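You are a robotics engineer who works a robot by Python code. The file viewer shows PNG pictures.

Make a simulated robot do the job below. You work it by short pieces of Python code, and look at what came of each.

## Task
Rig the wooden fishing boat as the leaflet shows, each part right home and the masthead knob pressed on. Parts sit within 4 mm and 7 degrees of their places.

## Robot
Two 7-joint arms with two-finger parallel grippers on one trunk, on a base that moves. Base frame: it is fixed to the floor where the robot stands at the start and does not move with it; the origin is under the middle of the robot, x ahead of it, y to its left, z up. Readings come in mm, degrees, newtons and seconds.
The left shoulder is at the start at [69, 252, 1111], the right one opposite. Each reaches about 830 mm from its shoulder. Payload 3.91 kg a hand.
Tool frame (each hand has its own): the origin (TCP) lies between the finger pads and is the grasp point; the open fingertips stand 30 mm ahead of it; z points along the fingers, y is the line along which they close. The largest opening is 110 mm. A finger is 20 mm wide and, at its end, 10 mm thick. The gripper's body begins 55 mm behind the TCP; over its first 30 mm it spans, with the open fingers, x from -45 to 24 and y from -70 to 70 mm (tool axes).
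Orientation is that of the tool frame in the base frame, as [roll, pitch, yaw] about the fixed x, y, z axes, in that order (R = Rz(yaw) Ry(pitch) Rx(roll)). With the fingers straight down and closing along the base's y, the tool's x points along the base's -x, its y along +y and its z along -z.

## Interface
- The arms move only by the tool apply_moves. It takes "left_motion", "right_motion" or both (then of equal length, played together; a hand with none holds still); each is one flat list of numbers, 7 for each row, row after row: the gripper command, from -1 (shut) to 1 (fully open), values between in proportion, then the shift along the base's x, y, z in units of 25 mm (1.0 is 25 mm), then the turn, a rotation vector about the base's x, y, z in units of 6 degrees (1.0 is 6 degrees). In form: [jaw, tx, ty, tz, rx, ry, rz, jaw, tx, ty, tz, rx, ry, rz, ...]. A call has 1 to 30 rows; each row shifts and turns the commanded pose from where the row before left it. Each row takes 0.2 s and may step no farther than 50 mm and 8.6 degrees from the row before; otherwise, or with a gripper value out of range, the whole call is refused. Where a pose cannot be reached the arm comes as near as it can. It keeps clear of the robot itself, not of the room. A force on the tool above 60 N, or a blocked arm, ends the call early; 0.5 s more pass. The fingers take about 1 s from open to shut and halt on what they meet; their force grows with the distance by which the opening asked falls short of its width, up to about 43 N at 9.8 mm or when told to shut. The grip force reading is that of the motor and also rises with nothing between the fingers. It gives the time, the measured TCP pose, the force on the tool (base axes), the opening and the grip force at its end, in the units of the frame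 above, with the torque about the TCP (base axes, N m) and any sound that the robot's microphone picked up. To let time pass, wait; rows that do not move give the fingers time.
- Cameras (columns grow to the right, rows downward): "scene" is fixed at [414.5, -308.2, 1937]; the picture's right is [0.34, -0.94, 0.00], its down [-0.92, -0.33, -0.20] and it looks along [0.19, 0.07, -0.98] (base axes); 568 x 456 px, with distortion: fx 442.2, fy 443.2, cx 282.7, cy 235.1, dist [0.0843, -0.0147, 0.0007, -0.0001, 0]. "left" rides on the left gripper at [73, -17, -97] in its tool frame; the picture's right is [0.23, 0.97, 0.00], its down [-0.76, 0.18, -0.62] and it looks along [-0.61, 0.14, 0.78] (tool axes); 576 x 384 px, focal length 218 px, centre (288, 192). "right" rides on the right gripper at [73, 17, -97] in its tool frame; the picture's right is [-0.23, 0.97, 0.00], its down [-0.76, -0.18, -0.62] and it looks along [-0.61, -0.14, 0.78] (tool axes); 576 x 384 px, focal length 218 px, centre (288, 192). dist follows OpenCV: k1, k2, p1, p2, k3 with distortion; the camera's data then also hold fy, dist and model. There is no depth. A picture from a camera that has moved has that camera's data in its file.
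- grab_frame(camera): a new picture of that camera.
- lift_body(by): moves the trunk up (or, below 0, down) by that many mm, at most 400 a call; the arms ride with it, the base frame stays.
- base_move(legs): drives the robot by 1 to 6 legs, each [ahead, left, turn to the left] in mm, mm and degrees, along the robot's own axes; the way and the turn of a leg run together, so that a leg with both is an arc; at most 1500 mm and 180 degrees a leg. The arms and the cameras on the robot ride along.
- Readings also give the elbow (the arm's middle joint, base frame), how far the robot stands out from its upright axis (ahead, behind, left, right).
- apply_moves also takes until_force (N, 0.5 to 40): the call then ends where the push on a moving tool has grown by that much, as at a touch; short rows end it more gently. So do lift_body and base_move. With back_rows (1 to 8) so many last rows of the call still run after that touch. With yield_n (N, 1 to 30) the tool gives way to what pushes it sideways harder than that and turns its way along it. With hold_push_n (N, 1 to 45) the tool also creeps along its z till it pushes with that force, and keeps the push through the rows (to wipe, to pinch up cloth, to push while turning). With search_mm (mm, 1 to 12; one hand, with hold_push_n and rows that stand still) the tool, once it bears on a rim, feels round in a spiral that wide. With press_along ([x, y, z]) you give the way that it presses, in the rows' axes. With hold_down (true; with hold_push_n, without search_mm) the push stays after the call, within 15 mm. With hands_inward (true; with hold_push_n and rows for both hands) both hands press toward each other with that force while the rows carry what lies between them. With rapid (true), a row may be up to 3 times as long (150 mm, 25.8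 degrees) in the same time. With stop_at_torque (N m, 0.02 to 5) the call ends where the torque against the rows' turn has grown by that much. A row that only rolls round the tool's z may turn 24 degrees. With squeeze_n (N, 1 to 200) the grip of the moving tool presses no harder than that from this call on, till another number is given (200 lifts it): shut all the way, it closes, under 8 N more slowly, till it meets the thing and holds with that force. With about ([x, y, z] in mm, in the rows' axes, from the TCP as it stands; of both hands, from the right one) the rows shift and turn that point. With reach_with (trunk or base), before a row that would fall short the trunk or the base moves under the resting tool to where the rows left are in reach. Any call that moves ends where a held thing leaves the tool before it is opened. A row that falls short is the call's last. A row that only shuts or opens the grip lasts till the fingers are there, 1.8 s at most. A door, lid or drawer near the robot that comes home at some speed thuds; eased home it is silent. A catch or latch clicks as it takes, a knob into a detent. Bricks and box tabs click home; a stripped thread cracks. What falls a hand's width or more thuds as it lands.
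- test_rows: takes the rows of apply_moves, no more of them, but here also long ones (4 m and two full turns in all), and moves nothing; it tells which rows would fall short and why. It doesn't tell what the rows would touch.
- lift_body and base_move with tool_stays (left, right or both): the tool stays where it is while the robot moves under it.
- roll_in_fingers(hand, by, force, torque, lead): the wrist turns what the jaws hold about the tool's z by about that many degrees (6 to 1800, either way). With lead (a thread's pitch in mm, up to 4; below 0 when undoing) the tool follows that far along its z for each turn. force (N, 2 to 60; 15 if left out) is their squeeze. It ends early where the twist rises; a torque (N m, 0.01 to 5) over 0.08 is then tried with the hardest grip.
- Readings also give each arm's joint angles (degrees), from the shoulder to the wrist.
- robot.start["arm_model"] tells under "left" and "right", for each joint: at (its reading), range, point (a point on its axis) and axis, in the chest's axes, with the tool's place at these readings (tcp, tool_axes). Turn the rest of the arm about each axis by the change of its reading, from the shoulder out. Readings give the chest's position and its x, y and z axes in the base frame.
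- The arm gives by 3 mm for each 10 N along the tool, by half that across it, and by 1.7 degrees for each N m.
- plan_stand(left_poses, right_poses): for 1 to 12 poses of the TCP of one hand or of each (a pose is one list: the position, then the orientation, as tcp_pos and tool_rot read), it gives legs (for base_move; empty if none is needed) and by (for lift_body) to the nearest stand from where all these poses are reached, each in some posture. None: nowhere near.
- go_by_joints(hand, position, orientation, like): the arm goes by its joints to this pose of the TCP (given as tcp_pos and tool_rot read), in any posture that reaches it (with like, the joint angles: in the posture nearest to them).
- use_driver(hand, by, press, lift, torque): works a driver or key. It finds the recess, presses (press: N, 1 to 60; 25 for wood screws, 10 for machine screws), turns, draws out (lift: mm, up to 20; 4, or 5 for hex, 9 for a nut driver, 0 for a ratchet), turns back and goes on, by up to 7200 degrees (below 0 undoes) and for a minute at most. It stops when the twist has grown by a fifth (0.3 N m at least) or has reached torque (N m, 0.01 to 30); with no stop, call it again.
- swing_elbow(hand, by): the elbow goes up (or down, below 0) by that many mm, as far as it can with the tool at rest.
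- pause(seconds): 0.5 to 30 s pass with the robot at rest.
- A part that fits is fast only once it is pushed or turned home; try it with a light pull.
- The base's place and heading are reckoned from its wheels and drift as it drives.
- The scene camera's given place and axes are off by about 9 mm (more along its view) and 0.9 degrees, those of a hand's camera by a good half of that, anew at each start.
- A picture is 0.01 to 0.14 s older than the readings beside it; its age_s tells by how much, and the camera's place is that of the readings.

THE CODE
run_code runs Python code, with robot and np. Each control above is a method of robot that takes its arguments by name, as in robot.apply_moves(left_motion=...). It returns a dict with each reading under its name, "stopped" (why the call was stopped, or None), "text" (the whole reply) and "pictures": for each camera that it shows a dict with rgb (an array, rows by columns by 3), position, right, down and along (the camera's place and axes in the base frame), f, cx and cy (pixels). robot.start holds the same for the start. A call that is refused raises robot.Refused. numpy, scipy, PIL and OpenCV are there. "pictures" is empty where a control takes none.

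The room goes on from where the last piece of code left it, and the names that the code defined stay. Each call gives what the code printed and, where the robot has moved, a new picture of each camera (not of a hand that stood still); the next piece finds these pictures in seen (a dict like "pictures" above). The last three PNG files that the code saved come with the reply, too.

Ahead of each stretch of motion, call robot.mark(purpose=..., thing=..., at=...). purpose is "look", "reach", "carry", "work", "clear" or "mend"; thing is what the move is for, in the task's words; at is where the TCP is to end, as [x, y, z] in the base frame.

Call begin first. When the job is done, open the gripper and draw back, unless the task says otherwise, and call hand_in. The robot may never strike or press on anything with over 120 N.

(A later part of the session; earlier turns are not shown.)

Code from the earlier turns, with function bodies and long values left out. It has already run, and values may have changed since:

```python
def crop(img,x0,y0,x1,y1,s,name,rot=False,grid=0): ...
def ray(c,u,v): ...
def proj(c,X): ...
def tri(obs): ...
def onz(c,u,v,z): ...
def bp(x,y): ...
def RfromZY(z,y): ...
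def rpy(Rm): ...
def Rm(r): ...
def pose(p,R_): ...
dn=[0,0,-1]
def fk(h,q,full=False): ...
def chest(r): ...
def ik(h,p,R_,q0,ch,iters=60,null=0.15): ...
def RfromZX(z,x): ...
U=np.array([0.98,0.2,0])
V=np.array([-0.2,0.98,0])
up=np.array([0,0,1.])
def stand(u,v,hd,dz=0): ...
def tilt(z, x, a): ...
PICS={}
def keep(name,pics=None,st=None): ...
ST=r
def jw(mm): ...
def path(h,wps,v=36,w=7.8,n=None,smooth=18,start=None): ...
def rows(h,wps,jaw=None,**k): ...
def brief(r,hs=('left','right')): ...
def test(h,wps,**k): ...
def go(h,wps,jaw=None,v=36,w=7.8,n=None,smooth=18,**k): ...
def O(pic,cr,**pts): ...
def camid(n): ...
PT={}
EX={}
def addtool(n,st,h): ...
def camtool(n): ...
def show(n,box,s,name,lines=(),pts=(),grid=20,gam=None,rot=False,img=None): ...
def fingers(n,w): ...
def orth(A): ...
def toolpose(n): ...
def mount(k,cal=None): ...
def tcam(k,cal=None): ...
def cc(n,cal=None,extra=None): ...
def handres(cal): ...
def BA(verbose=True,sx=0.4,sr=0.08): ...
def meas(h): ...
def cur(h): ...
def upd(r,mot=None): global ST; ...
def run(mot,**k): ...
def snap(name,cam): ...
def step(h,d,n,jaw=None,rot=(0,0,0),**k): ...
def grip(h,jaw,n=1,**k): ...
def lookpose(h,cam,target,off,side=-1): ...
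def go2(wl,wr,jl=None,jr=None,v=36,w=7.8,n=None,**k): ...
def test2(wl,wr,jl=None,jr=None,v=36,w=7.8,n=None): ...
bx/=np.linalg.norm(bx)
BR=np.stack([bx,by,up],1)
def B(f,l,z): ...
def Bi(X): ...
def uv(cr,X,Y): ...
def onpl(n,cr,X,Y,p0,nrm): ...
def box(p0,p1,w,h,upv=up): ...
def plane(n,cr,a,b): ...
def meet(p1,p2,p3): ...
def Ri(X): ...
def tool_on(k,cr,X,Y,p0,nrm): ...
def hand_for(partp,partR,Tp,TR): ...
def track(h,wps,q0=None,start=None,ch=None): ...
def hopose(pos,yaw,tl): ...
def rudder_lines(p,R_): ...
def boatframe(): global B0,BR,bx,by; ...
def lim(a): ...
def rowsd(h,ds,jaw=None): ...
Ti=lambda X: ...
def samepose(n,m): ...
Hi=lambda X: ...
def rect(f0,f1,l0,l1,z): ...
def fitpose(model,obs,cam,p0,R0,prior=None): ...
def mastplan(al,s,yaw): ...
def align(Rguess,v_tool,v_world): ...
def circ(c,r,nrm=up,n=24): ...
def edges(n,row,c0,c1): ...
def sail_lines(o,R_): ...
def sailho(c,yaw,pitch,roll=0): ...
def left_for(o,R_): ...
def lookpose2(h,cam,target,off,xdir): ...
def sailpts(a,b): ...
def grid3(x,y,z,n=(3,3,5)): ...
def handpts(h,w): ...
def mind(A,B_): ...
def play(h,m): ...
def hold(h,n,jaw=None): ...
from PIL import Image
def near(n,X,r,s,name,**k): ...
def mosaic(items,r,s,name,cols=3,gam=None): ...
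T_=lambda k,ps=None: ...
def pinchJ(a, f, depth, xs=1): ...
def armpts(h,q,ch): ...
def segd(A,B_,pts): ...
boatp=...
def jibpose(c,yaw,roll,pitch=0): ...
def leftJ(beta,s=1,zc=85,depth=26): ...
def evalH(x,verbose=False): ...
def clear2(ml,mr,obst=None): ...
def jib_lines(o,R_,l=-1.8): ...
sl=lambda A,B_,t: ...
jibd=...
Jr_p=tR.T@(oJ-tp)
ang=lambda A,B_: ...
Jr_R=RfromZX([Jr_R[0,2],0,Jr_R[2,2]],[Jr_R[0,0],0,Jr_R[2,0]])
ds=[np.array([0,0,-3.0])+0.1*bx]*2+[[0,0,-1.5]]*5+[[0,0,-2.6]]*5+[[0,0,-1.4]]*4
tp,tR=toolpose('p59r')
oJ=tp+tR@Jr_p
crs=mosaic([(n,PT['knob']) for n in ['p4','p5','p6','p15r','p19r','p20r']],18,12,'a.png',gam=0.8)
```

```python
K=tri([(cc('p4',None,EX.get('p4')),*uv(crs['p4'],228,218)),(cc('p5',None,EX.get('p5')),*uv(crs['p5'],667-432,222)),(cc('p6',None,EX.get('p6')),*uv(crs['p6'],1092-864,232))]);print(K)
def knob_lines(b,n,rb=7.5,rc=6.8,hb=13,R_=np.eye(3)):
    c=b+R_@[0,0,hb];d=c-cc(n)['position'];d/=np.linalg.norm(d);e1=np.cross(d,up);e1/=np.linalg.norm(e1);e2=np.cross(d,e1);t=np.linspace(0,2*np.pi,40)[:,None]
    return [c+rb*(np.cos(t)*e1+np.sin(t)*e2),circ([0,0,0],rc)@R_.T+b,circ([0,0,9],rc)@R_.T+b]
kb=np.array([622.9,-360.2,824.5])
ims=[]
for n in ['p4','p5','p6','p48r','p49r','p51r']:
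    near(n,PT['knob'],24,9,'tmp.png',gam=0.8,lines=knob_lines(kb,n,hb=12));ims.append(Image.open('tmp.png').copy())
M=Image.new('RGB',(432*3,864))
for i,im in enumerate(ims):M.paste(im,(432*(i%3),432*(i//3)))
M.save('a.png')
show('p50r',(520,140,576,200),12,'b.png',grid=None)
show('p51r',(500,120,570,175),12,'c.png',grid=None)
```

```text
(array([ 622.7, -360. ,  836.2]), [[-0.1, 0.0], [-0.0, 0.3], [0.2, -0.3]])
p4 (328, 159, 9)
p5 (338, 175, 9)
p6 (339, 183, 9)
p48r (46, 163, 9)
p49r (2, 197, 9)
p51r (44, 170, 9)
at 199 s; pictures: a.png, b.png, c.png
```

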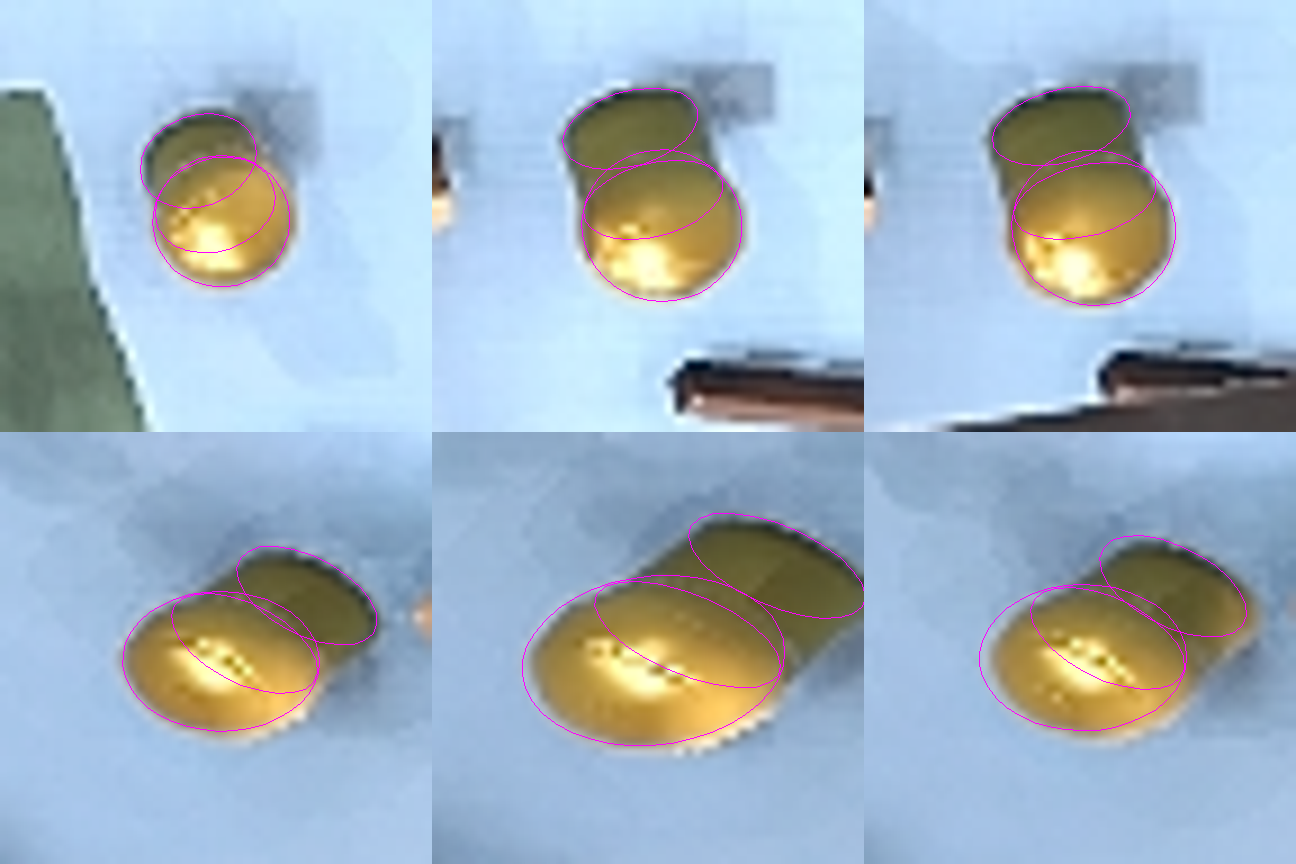

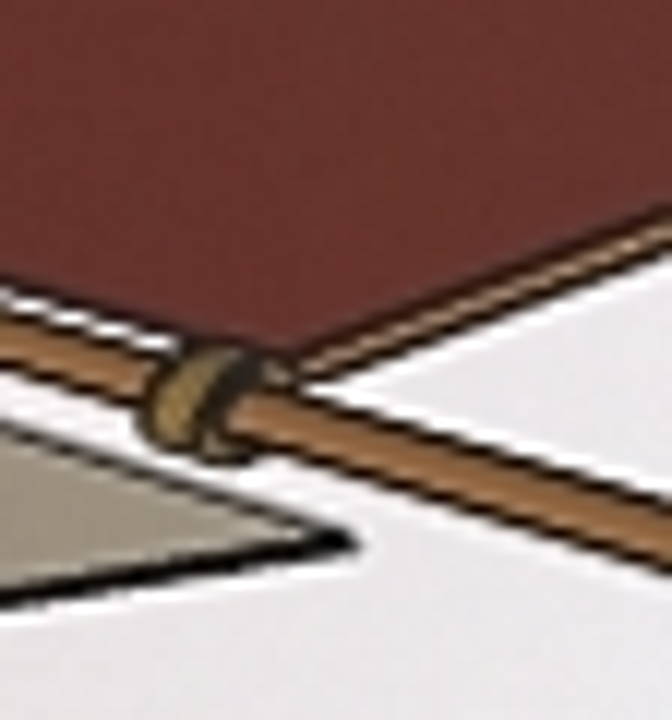

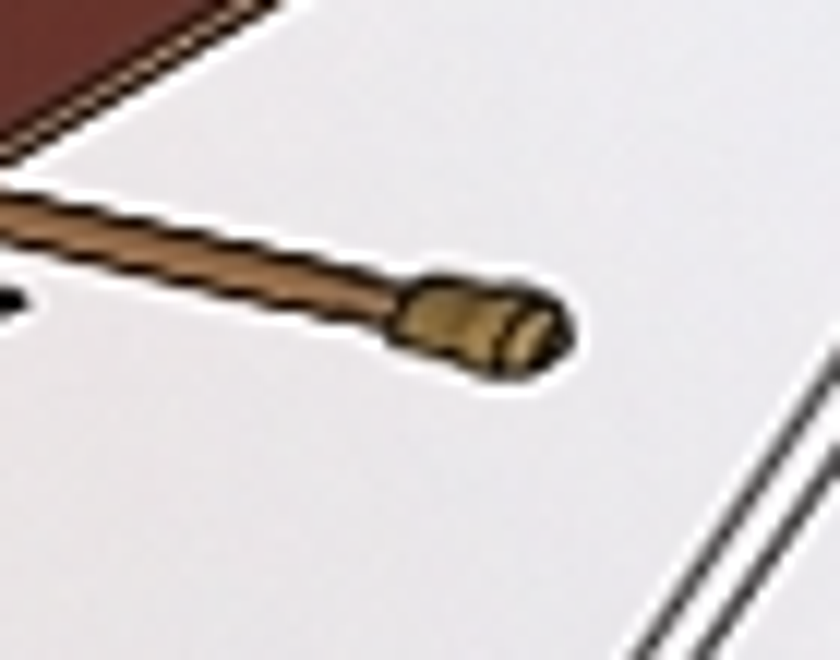

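```python
kb=np.array([622.9,-360.0,824.5])
g=[np.array([kb+U*u+V*v for v in(-20,20)]) for u in(10,20,30,40,50)]+[np.array([kb+U*u+V*v for u in(0,55)]) for v in(-10,0,10)]
near('p5',kb+U*22,40,11,'a.png',lines=g);near('p48r',kb+U*22,40,11,'b.png',lines=g)
qr=np.array(ST['right_joint angles']);ch=chest(ST)
def kR(yaw,a):
    x=np.array([np.cos(np.radians(yaw)),np.sin(np.radians(yaw)),0]);return tilt(dn,x,-a)   # a>0: fingers lean toward +x, wrist on the -x side
for yaw,a in [(101,0),(101,15),(120,15),(135,0),(135,15),(150,15),(191,0),(-79,-25),(-110,-25),(-125,-20)]:
    R_=kR(yaw,a);q0=np.array([100,40,-80,100,90,-80,{True:140,False:-20}[yaw>0] if yaw<180 else 60.])
    p=B(0,0,1147)-R_[:,2]*22;q,e,m,el=ik('right',p,R_,q0,ch,60)
    p2_=kb+[0,0,12]-R_[:,2]*22;q2,e2,m2,el2=ik('right',p2_,R_,q0-[0,0,0,0,0,0,60],ch,60)
    print(yaw,a,'place',round(e),round(m),q.round(),'pick',round(e2),round(m2),q2.round())
```

```text
p5 (295, 152, 11)
p48r (58, 137, 11)
101 0 place 0 15 [136.  19. -99.  85. 114. -92. 157.] pick 0 40 [ 72.  87. -77. 104.  81. -66. 111.]
101 15 place 0 15 [129.  28. -91.  91. 113. -84. 157.] pick 0 49 [ 68.  88. -75.  95. 103. -62.  93.]
120 15 place 0 25 [126.  26. -87.  86. 115. -90. 136.] pick 0 46 [ 70.  85. -75.  92. 101. -69.  75.]
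135 0 place 0 20 [132.  19. -94.  85. 111. -95. 124.] pick 0 40 [ 72.  87. -77. 104.  81. -66.  77.]
135 15 place 0 21 [125.  23. -87.  82. 116. -94. 120.] pick 0 41 [ 72.  83. -75.  91.  99. -74.  62.]
150 15 place 0 18 [125.  21. -87.  78. 118. -97. 104.] pick 0 37 [ 74.  81. -77.  90.  96. -78.  49.]
191 0 place 0 18 [130.  19. -92.  85. 109. -97.  69.] pick 0 40 [ 72.  87. -77. 104.  81. -66.  21.]
-79 -25 place 0 30 [116.  32. -75.  95. 107. -85. -22.] pick 0 47 [  64.   87.  -72.   88.  117.  -64. -100.]
-110 -25 place 0 34 [119.  34. -77. 105.  95. -81.  16.] pick 0 46 [ 66.  94. -80.  98. 116. -44. -70.]
-125 -20 place 0 30 [124.  30. -82. 103.  95. -85.  33.] pick 0 40 [ 65.  95. -79. 104. 101. -41. -41.]
at 199 s; pictures: a.png, b.png
```

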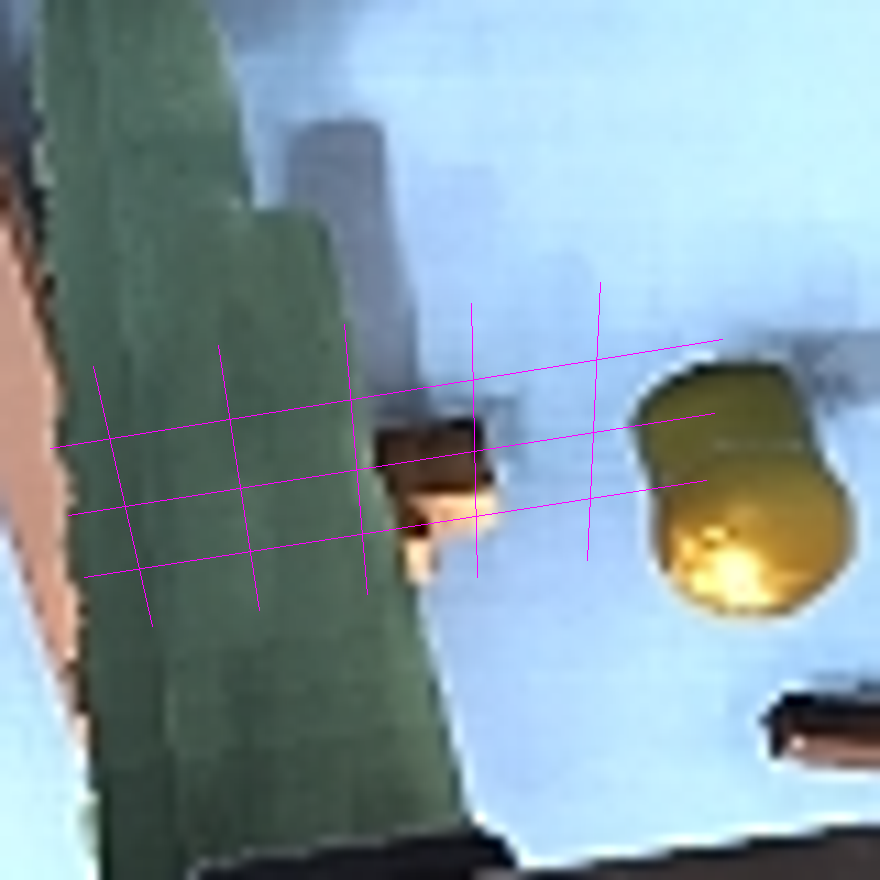

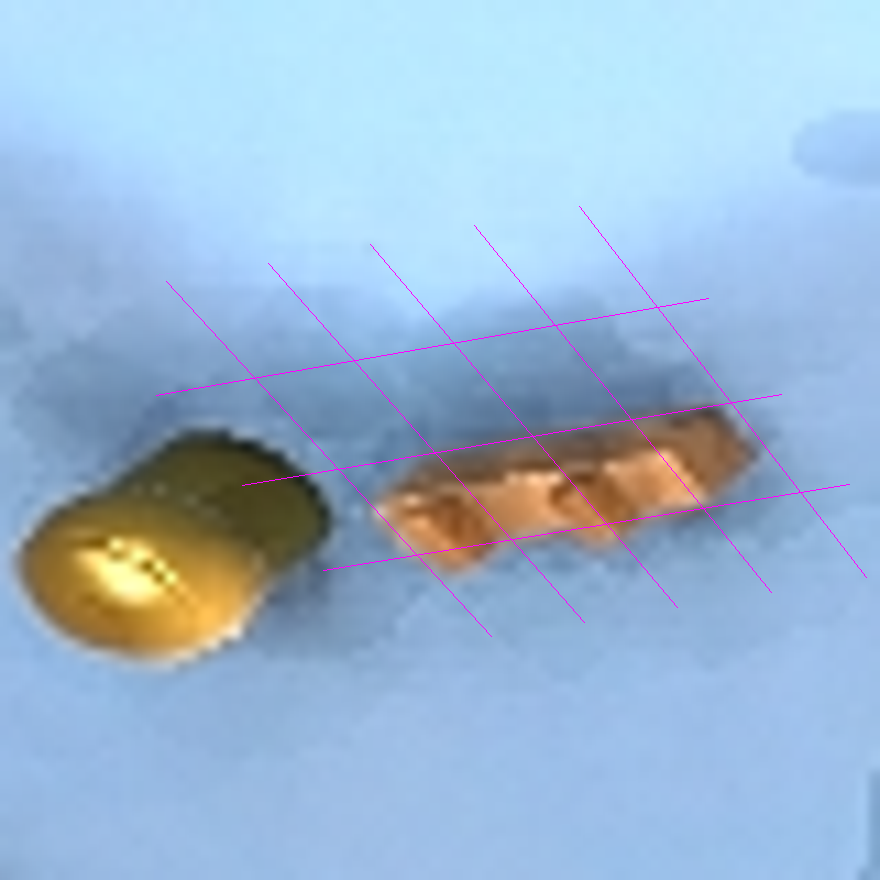

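```python
RK=kR(184,-12);print(RK.round(2))
pK=kb+[0,0,12]-RK[:,2]*21.8
pM=B(0,0,1147)-RK[:,2]*21.8
print(ik('right',pM,RK,np.array([130,19,-92,85,109,-97,69.]),ch,60),ik('right',pM+[0,0,35],RK,np.array([130,19,-92,85,109,-97,69.]),ch,60))
pR,RR=cur('right')
jibf=jibd@BR.T+B(15,0,939.5);boat2=np.vstack([boatp,jibf])
p0r=pR-RR[:,2]*50
mr=hold('right',1,jw(24))+rowsd('right',[-RR[:,2]*w for w in(8,18,24)],jaw=jw(26))+rows('right',[(np.array([660,-130,1040.]),sl(RR,RK,0.3)),(pK+[0,-10,90],sl(RR,RK,0.95)),(pK+[0,0,32],RK)],jaw=jw(28),start=(p0r,RR))
for p,R_,w in play('right',mr): print(p.round(),round(mind(handpts('right',w)@R_.T+p,boat2)))
print(robot.test_rows(right_motion=mr)['text'])
```

```text
[[-0.98 -0.07  0.21]
 [-0.07  1.    0.01]
 [-0.21  0.   -0.98]]
(array([132.1708505 ,  21.08558496, -92.22309   ,  95.00158625,
        99.56060412, -92.5806844 ,  82.7560822 ]), np.float64(4.3375934256121957e-13), np.float64(22.419315602016937), array([ 565.55216425, -193.39920602, 1321.73277564])) (array([135.50990902,  20.19069272, -91.18227258,  91.62267986,
       102.69185271, -95.07113047,  80.61599485]), np.float64(3.3600799472348697e-13), np.float64(19.928869528459558), array([ 557.97471092, -189.98933041, 1339.93610493]))
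[ 662.   37. 1009.] 12
[ 663.   32. 1014.] 13
[ 664.   19. 1027.] 13
[ 667.    2. 1044.] 20
[ 666.  -10. 1043.] 25
[ 665.  -38. 1043.] 40
[ 663.  -70. 1042.] 60
[ 661. -103. 1041.] 81
[ 659. -135. 1037.] 82
[ 654. -163. 1027.] 87
[ 650. -191. 1017.] 97
[ 645. -218. 1006.] 114
[ 640. -246.  996.] 136
[ 635. -274.  985.] 162
[ 630. -301.  974.] 189
[ 626. -329.  964.] 205
[ 621. -355.  952.] 219
[ 619. -366.  930.] 218
[ 618. -362.  902.] 207
[ 618. -360.  890.] 203
every row is in reach
at 199 s; pictures: scene
```

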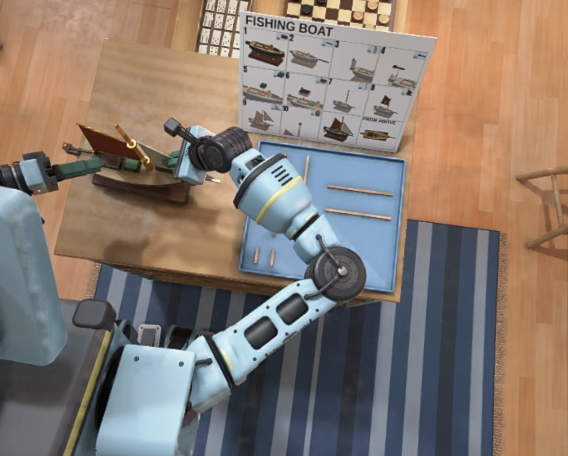

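```python
robot.mark(purpose='clear',thing='jib',at=p0r.tolist())
r=run({'right':mr[:28]})
snap('p60l','left');snap('p60r','right')
robot.mark(purpose='reach',thing='masthead knob',at=pK.tolist())
r=run({'right':mr[28:]})
snap('p61l','left');snap('p61r','right');snap('p61s','scene')
Jf=B(15,0.3,939.7)
show('p61l',(130,0,450,250),3,'a.png',grid=None,gam=0.8,lines=jib_lines(Jf,BR,-1.5))
near('p61r',kb+[0,0,10],40,10,'b.png',lines=knob_lines(kb,'p61r',hb=11.7,rb=7.7))
show('p61s',(60,100,240,220),6,'c.png',grid=None,lines=jib_lines(Jf,BR,-1.5))
```

```text
t 200.2 stopped None
right [666.5, -0.2, 1044.5] [179.9, -45.0, 98.2] F [-0.4, 0.8, -0.6] T [0.02, 0.0, -0.05] w 26.1 0.2 q [94.7, 57.6, -74.4, 106.4, 113.0, -60.1, 135.6]
>> right joints allow a turn about the tool's z of: [40.0, -310.0]
t 203.8 stopped None
right [618.1, -363.1, 892.0] [-180.0, 12.4, -176.1] F [-0.4, -0.4, 0.4] T [0.02, -0.01, -0.01] w 27.9 0.0 q [77.8, 95.7, -83.4, 115.0, 74.2, -55.6, 34.2]
>> right joints allow a turn about the tool's z of: [130.0, -200.0]
p61r (244, 98, 10)
at 204 s; pictures: scene, right, a.png, b.png, c.png
```

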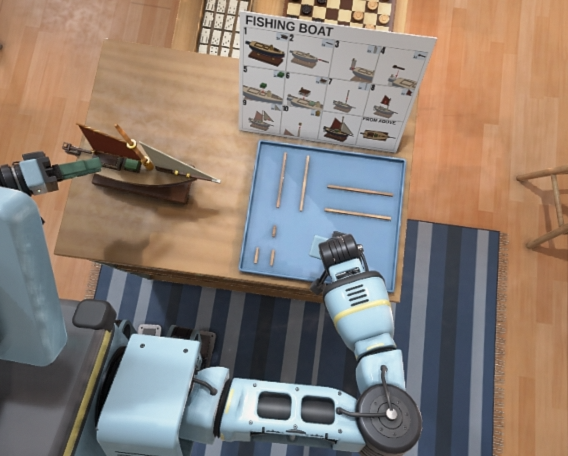

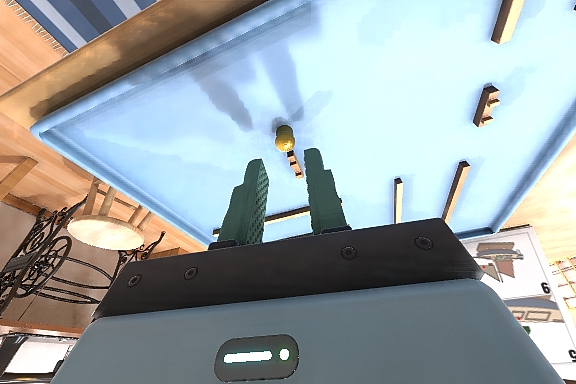

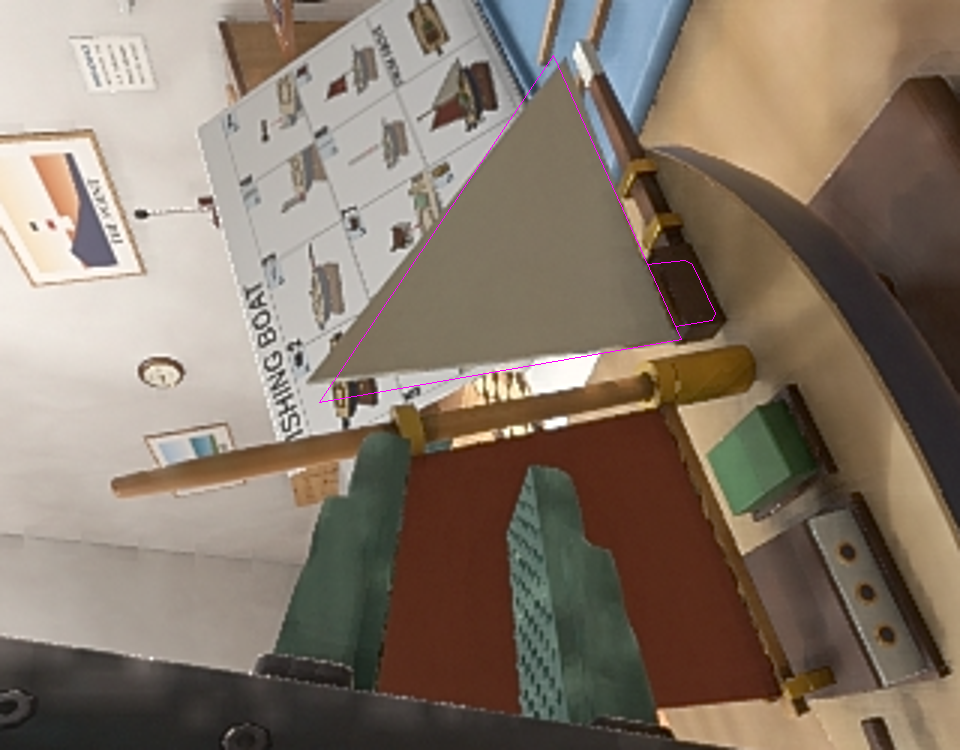

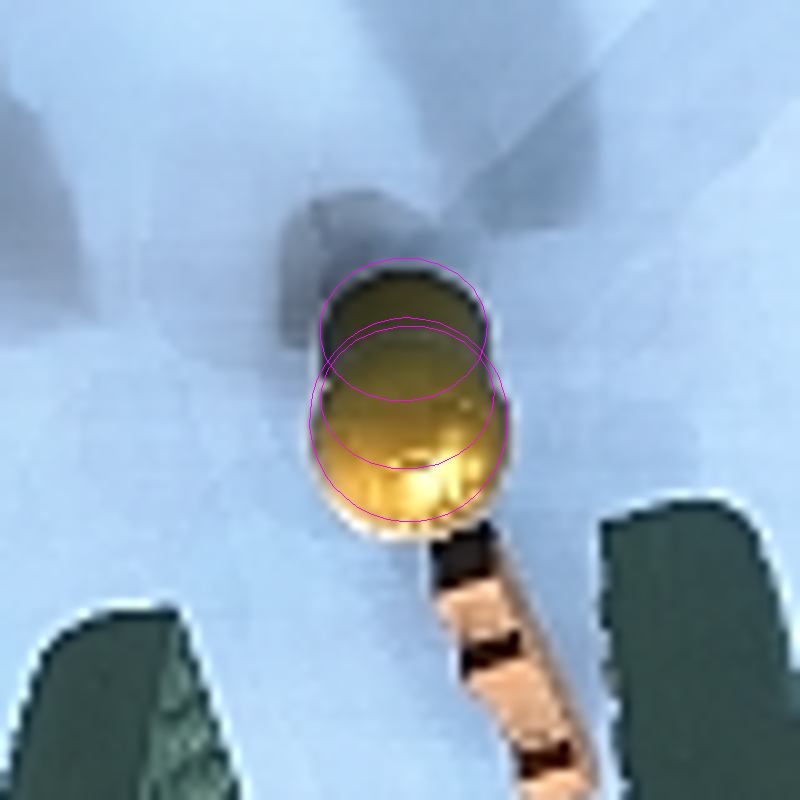

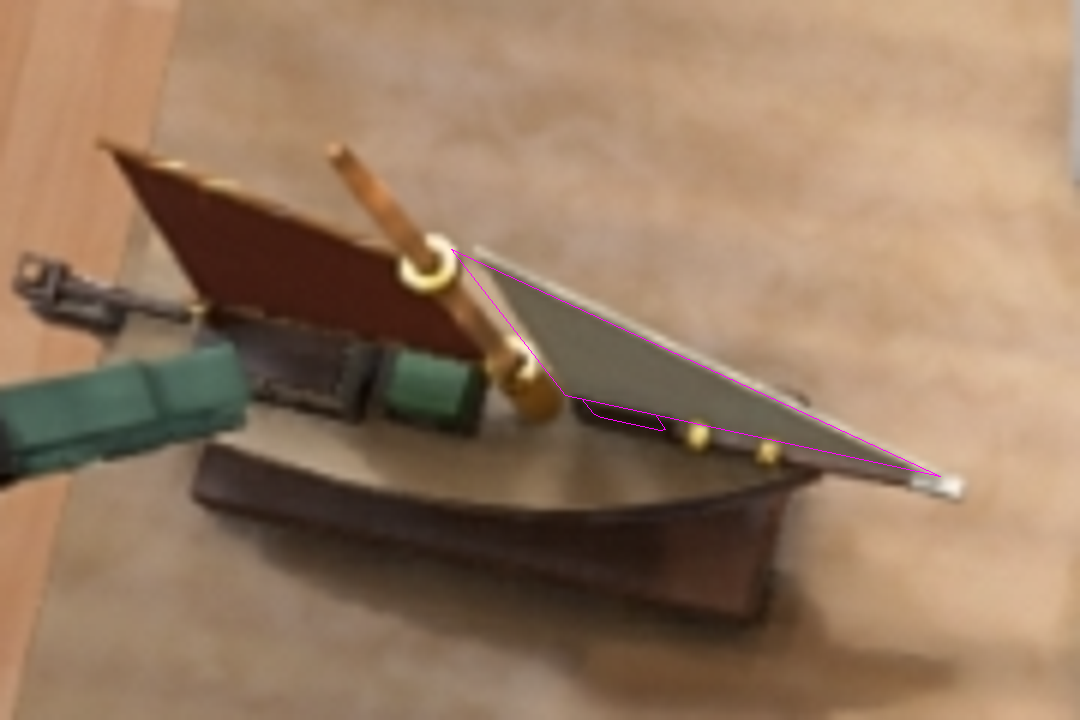

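```python
ck=(244,98,10)
tp,tR=toolpose('p61r');print(tp,cur('right')[0])
Kc=onpl('p61r',ck,412,437,[0,0,836.3],up);print(Kc)
print('base rim',onpl('p61r',ck,405,268,[0,0,824.5],up))
print(tri([(cc('p4',None,EX.get('p4')),*uv(crs['p4'],228,218)),(cc('p5',None,EX.get('p5')),*uv(crs['p5'],667-432,222)),(cc('p61r'),*uv(ck,412,437))]))
for nm,a,b in [('head',(306,383),(476,245)),('clew',(565,58),(936,478))]:
    X,e=tri([(cc('p61l'),*uv((130,0,3),*a)),(cc('p61s'),*uv((60,100,6),*b))]);print(nm,Bi(X).round(1),e)
near('p61l',B(37,0,942),30,14,'a.png',gam=0.7)
show('p60r',(215,0,335,200),5,'b.png',grid=None,gam=1.2,lines=jib_lines(Jf,BR,1.5)+jib_lines(Jf,BR,-1.5))
```

```text
[ 618.95236141 -361.22772155  891.51993762] [ 618.25101667 -361.39260272  890.53962945]
[ 624.36666143 -359.98841821  836.3       ]
base rim [ 617.11064034 -358.97262895  824.5       ]
(array([ 623.2, -360.4,  836.8]), [[-0.4, 0.0], [-0.2, 0.6], [-0.7, -0.7]])
head [2.3900e+01 1.0000e+00 1.0811e+03] [[-0.1, 0.4], [0.1, 0.2]]
clew [161.3  -1.2 935. ] [[-0.1, 0.2], [0.0, 0.1]]
p61l (317, 68, 14)
at 204 s; pictures: a.png, b.png
```

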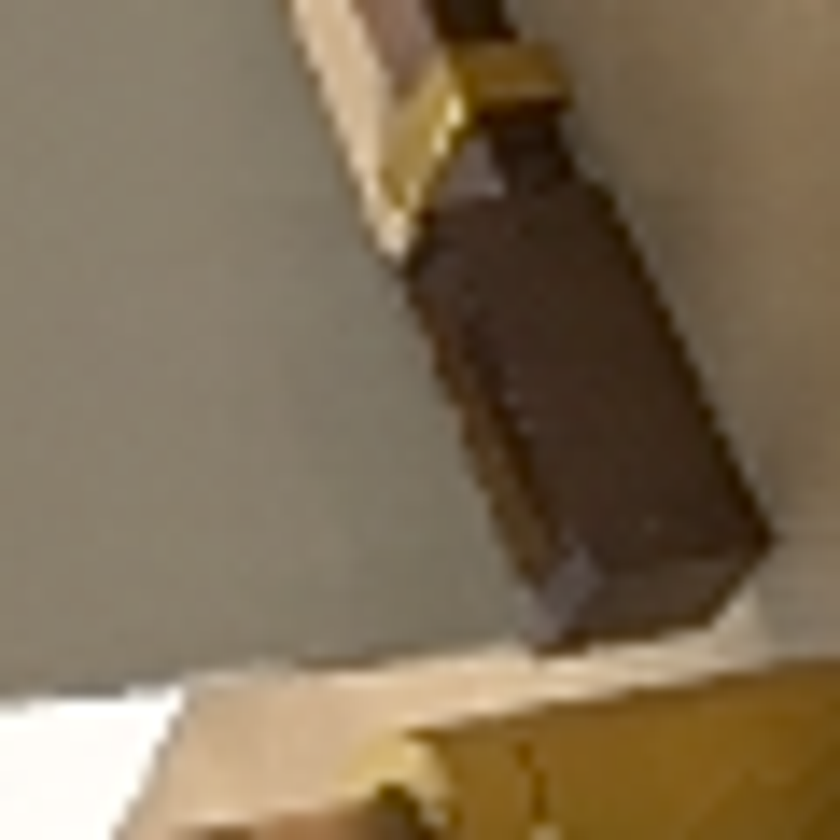

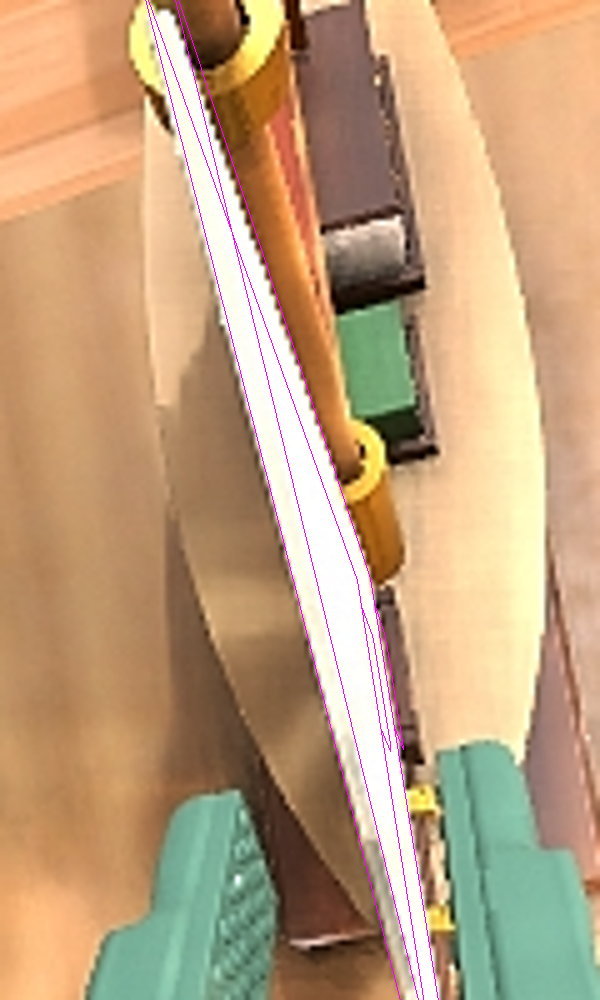

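```python
d=np.array([623.7,-360.1,836.5])-RK[:,2]*21.8-tp;print(d)
ds=[d*w+np.r_[d[:2],0]*e for w,e in zip([0.14]*6+[0.07,0.05,0.04],[0.2,0.1,0,-0.05,-0.1,-0.15,0,0,0])]
r=run({'right':rowsd('right',ds,jaw=jw(24))},until_force=3)
snap('p62r','right')
near('p62r',kb+[0,0,10],40,10,'b.png',lines=knob_lines(kb+[0.6,0,0],'p62r',hb=12,rb=7.7)+fingers('p62r',24))
tp,tR=toolpose('p62r');print(tR.T@(kb+[0.6,0,12]-tp))
```

```text
[  0.22620461   0.81155209 -33.69631993]
t 205.8 stopped None
right [618.3, -360.3, 856.7] [-180.0, 12.3, -176.1] F [0.5, -0.5, -0.5] T [0.01, -0.02, -0.02] w 24.0 0.0 q [74.8, 92.9, -85.6, 112.4, 70.9, -51.2, 36.2]
>> right joints allow a turn about the tool's z of: [130.0, -200.0]
p62r (244, 130, 10)
[-0.51905898 -0.11833392 20.78913586]
at 206 s; pictures: scene, right, b.png
```

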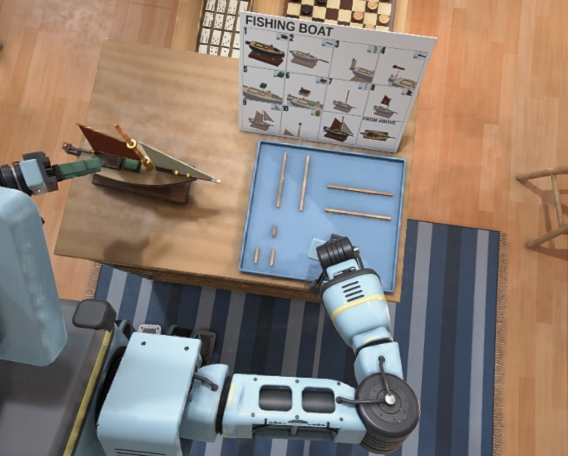

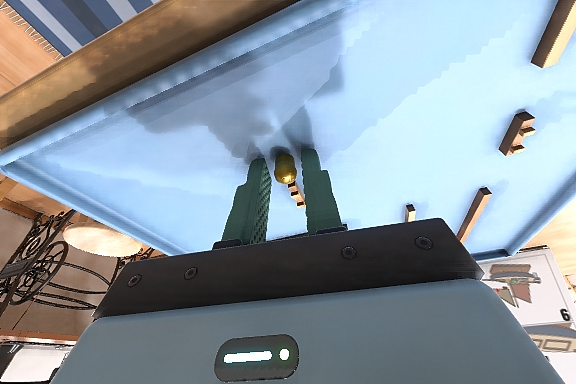

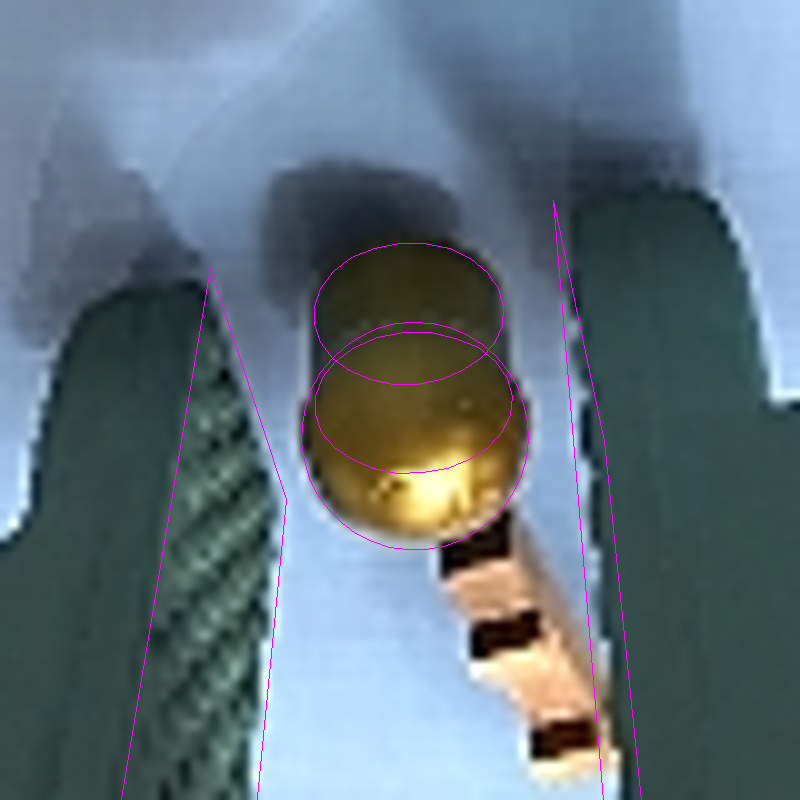

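```python
r=grip('right',-1,squeeze_n=40)
snap('p63r','right')
robot.mark(purpose='carry',thing='masthead knob',at=pM.tolist())
if 11<ST['right_gripper_width']<17:
    r=run({'right':rowsd('right',[[0,0,4],[0,2,12],[0,6,22]])})
    snap('p64r','right')
    show('p63r',(254,140,314,200),9,'a.png',grid=None,gam=0.7);show('p64r',(254,140,314,200),9,'b.png',grid=None,gam=0.7)
```

```text
t 206.4 stopped None
right [618.3, -360.3, 856.6] [179.9, 12.3, -176.1] F [-0.1, -0.5, -0.2] T [-0.01, -0.02, 0.0] w 13.9 43.0 q [74.8, 92.9, -85.6, 112.4, 71.0, -51.2, 36.2]
>> right joints allow a turn about the tool's z of: [130.0, -200.0]
t 207.5 stopped None
right [617.2, -352.0, 894.9] [-180.0, 12.4, -176.1] F [0.0, 0.3, -0.2] T [-0.01, 0.03, 0.02] w 13.2 43.1 q [77.0, 95.3, -81.5, 116.5, 73.6, -57.0, 36.1]
>> right joints allow a turn about the tool's z of: [130.0, -200.0]
at 207 s; pictures: scene, right, a.png, b.png
```

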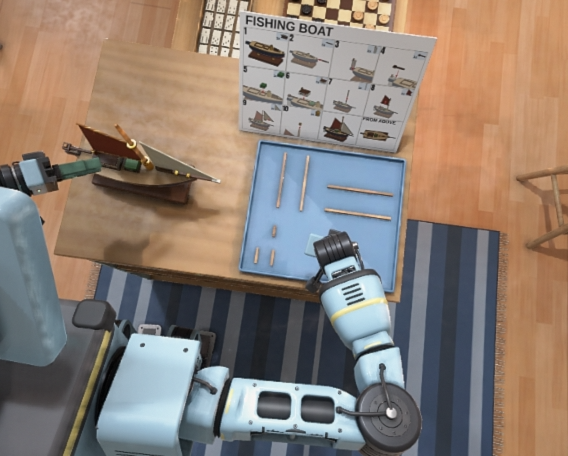

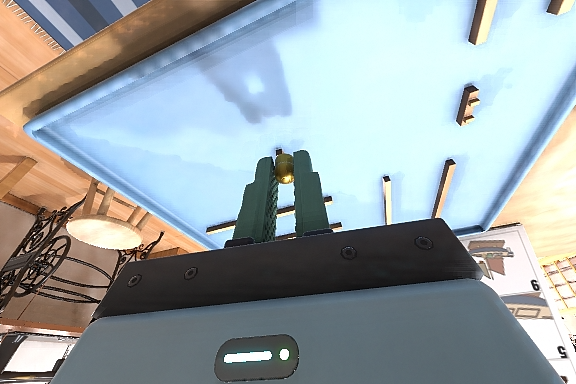

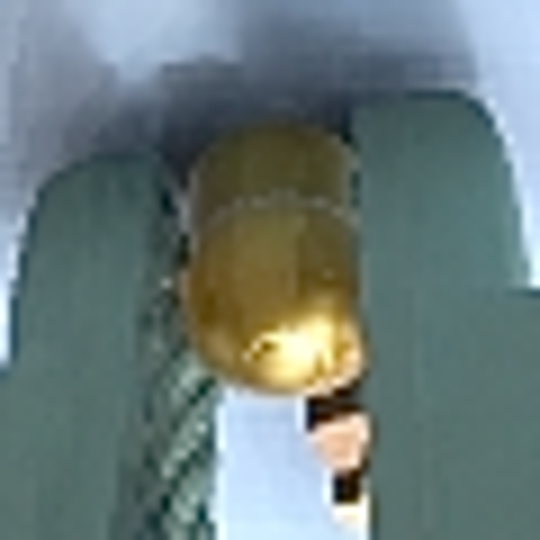

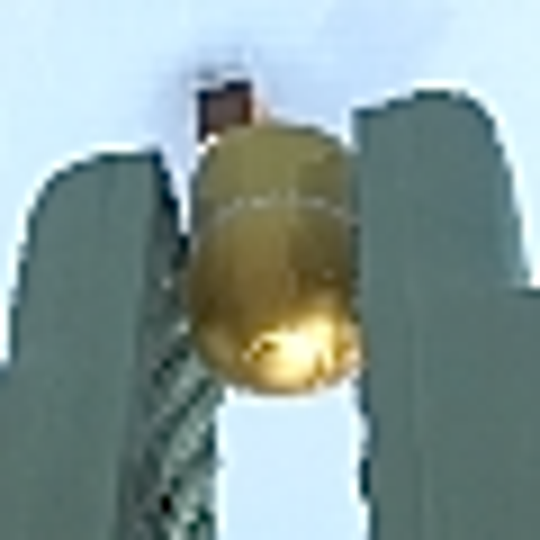

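```python
tp,tR=toolpose('p63r');Kb_p=tR.T@(kb+[0.2,0,0]-tp);Kb_p[1]=0;Kax=tR.T@up;print(Kb_p,Kax)
c7=near('p61l',B(0,0,1145),15,25,'a.png',pts=[B(0,0,1145)],lines=[circ(B(0,0,1145),3.15)])
pR,RR=cur('right');pL,RL=cur('left');hl=handpts('left',26)@RL.T+pL
pt=B(0,0,1155)-RR@Kb_p
mr=rows('right',[(np.array([625,-170,1110.]),None),(pt+bx*70+[0,0,22],None),(pt+bx*12+[0,0,8],None),(pt,None)],smooth=12)
for p,R_,w in play('right',mr):
    h=handpts('right',14)@R_.T+p;print(p.round(),round(mind(h,boat2)),round(mind(h,hl)))
print(robot.test_rows(right_motion=mr)['text'])
```

```text
[ 2.39957296  0.         32.33729975] [-0.21347486  0.00146608 -0.97694746]
p61l (151, 146, 25)
[ 618. -345.  904.] 190 416
[ 619. -326.  926.] 177 396
[ 620. -304.  952.] 168 373
[ 621. -282.  978.] 166 351
[ 622. -260. 1004.] 165 329
[ 622. -238. 1030.] 154 307
[ 623. -216. 1056.] 151 287
[ 624. -193. 1082.] 156 269
[ 625. -170. 1107.] 165 253
[ 629. -141. 1123.] 171 232
[ 634. -110. 1138.] 159 212
[ 638.  -80. 1152.] 140 195
[ 643.  -49. 1166.] 122 184
[ 647.  -18. 1180.] 111 168
[ 652.   12. 1194.] 86 153
[ 655.   43. 1206.] 61 139
[ 652.   76. 1201.] 33 116
[ 648.  103. 1193.] 18 95
[ 646.  113. 1187.] 15 86
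every row is in reach
at 207 s; pictures: scene, a.png
```

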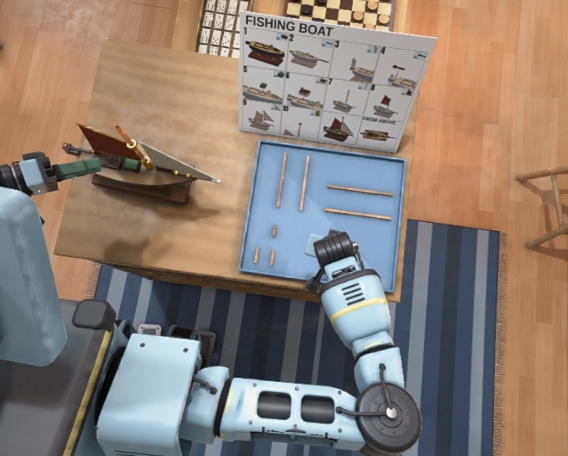

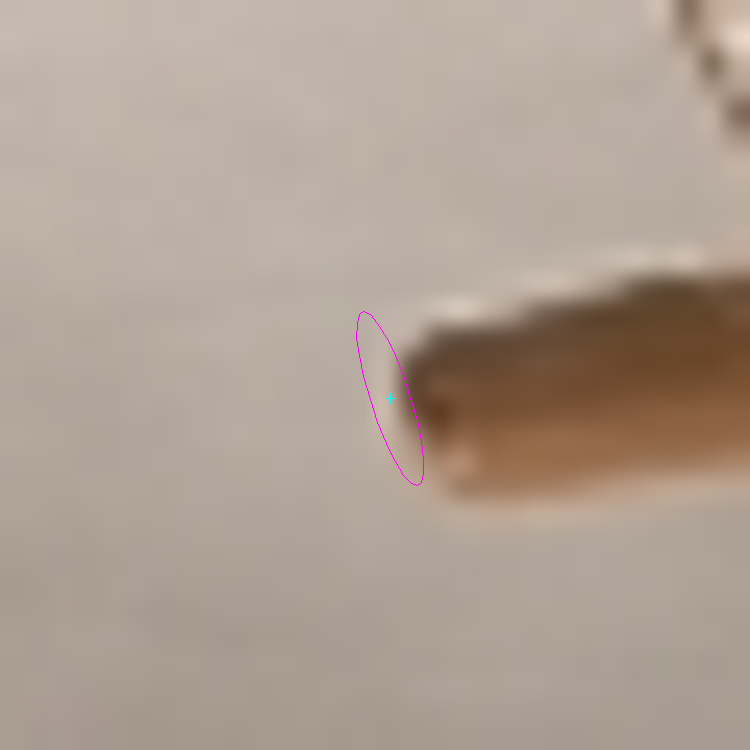

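```python
r=run({'right':mr})
snap('p65r','right');snap('p65l','left');snap('p65s','scene')
tp,tR=toolpose('p65r');kbw=tp+tR@Kb_p;print(Bi(kbw),tR@Kax)
c8=near('p65l',B(0,0,1152),25,16,'a.png',lines=knob_lines(kbw,'p65l',hb=11.7,rb=7.7),gam=0.8)
c9=near('p65r',B(0,0,1152),30,14,'b.png',gam=0.8)
near('p65r',B(0,0,1152),30,14,'c.png',gam=0.8,lines=knob_lines(kbw,'p65r',hb=11.7,rb=7.7)+[circ(B(0,0,1144),3.15),np.array([B(0,0,1144),B(0,0,1000)])])
```

```text
t 211.7 stopped None
right [647.8, 114.0, 1185.8] [-180.0, 12.3, -176.2] F [-0.5, -0.7, -0.3] T [-0.01, 0.02, -0.02] w 13.2 43.2 q [127.0, 20.3, -83.8, 93.1, 95.2, -99.7, 82.6]
>> right joints allow a turn about the tool's z of: [90.0, -250.0]
[-2.0000e-01  1.5000e+00  1.1546e+03] [-3.15944355e-05  1.91395714e-03  9.99998168e-01]
p65l (132, 138, 16)
p65r (253, 126, 14)
p65r (253, 126, 14)
at 212 s; pictures: scene, right, a.png, b.png, c.png
```

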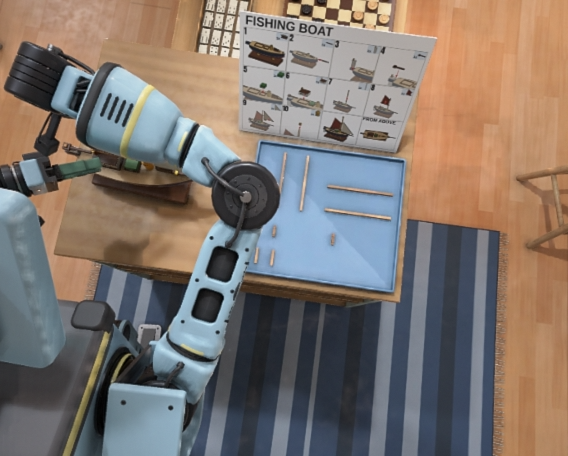

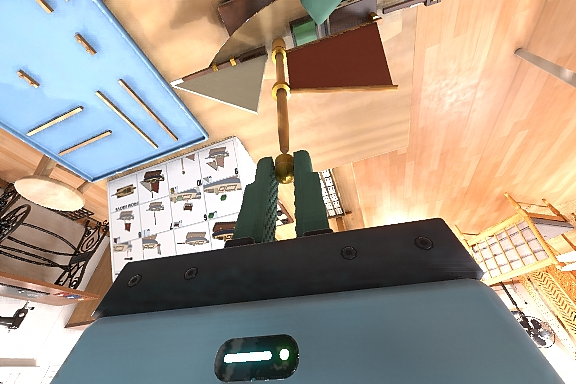

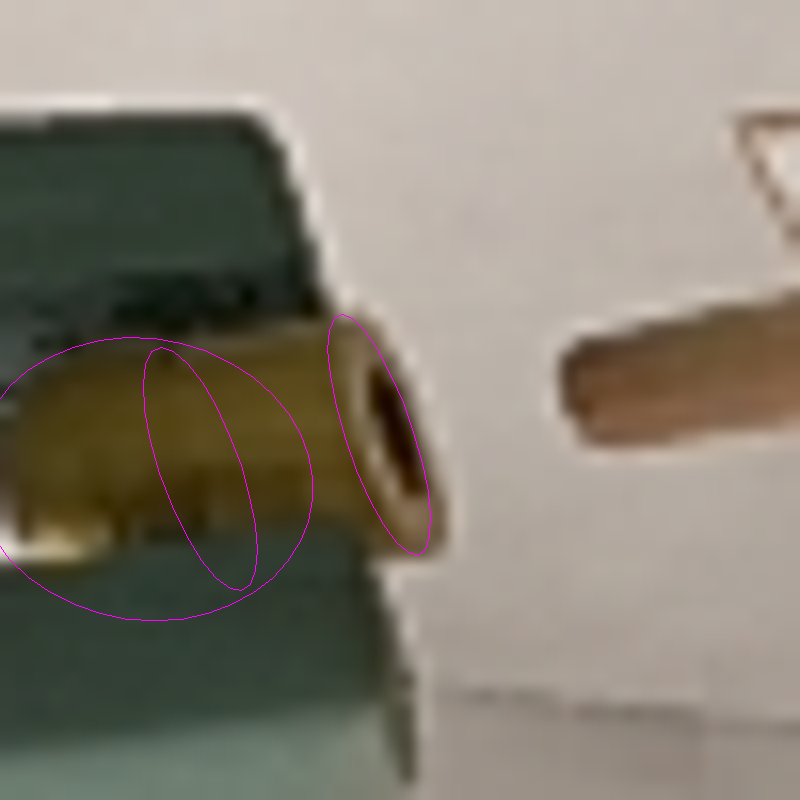

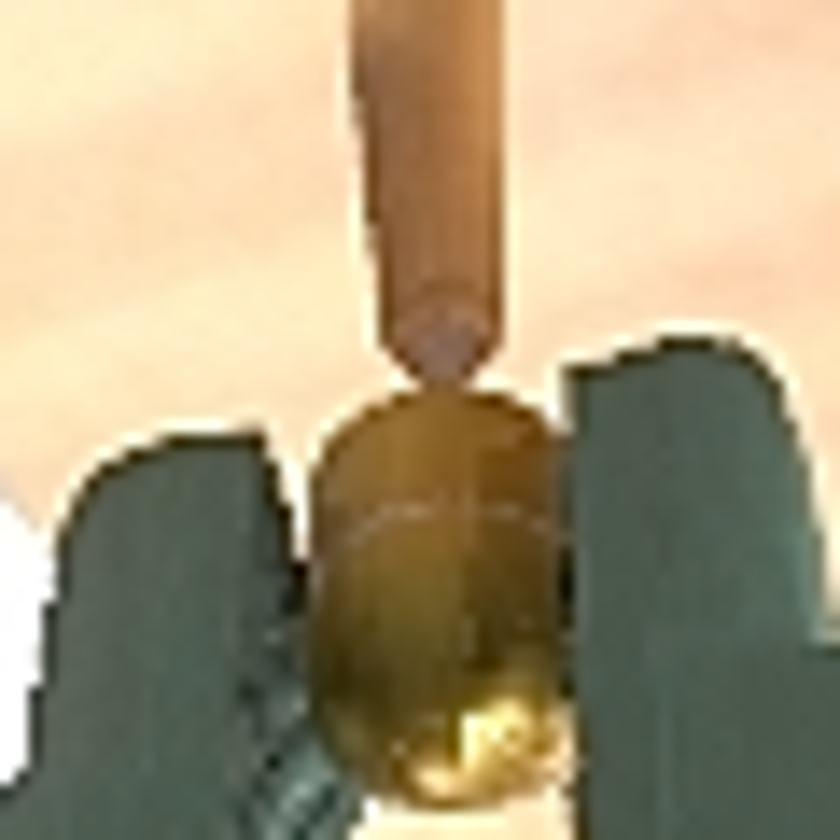

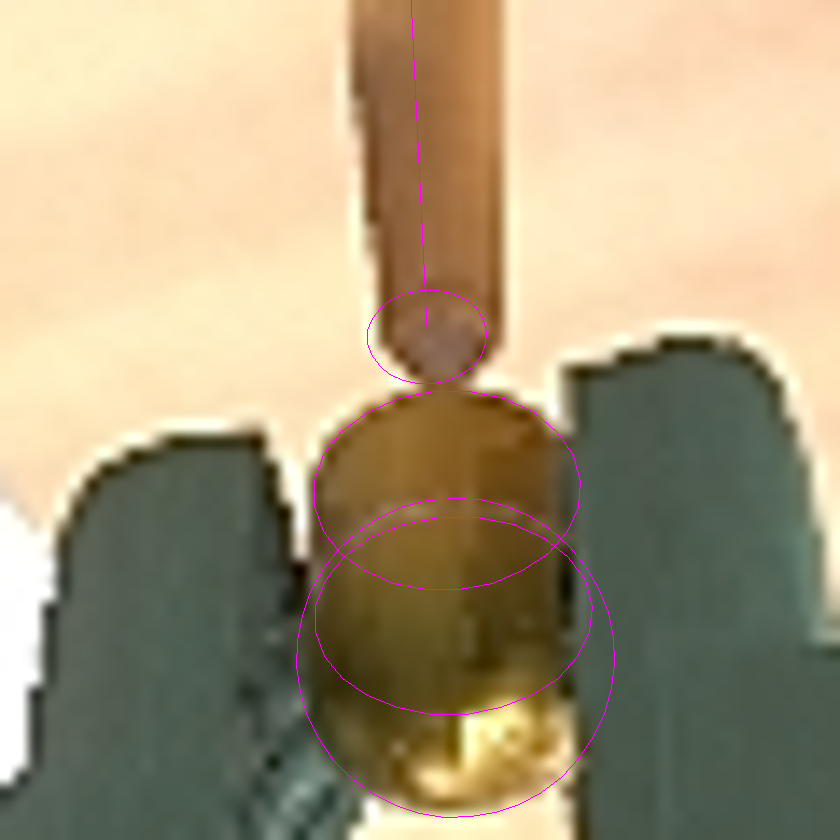

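```python
Mh,e1=tri([(cc('p65l'),*uv(c8,583,392)),(cc('p65r'),*uv(c9,441,341))])
Kh,e2=tri([(cc('p65l'),*uv(c8,393,430)),(cc('p65r'),*uv(c9,446,489))])
print(Bi(Mh),e1,Bi(Kh),e2,'mast-knob',Mh-Kh)
def tri_raw(obs):
    A=np.zeros((3,3));b=np.zeros(3)
    for c,u,v in obs:
        o,d=ray(c,u,v);M=np.eye(3)-np.outer(d,d);A+=M;b+=M@o
    return np.linalg.solve(A,b)
for dl in [(0,0),(8,0),(0,8)]:
    a=tri_raw([(cc('p65l'),*uv(c8,583+dl[0],392+dl[1])),(cc('p65r'),*uv(c9,441,341))]);b=tri_raw([(cc('p65l'),*uv(c8,393,430)),(cc('p65r'),*uv(c9,446,489))]);print((a-b).round(2))
print(cc('p65l')['position'],cc('p65r')['position'])
```

```text
[-5.0000e-01  6.0000e-01  1.1439e+03] [[0.0, 0.1], [-0.1, -0.0]] [-1.000e-01  1.700e+00  1.154e+03] [[0.0, 0.1], [-0.1, -0.0]] mast-knob [ -1.2   0.3 -10.1]
[ -1.2    0.31 -10.11]
[ -0.92   0.28 -10.45]
[ -1.17   0.52 -10.04]
[ 443.81880574  190.44290967 1099.46348637] [ 547.05288732  126.7216255  1270.40754216]
at 212 s; pictures: none, as the robot has not moved
```

```python
r=run({'right':rowsd('right',[[-0.6,0.15,-2.5],[-0.5,0.15,-2.8],[-0.1,0,-1.7]])})
snap('p66r','right');snap('p66l','left')
show('p66l',(142,143,182,183),20,'a.png',grid=None,gam=0.8)
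show('p66r',(263,130,303,170),20,'b.png',grid=None,gam=0.8)
```

```text
t 212.5 stopped None
right [645.8, 113.4, 1179.5] [-180.0, 12.3, -176.0] F [-0.4, 0.2, -1.0] T [-0.03, 0.03, 0.04] w 13.2 42.8 q [126.4, 20.6, -84.0, 94.2, 94.8, -99.2, 83.2]
>> right joints allow a turn about the tool's z of: [90.0, -250.0]
at 213 s; pictures: scene, right, a.png, b.png
```

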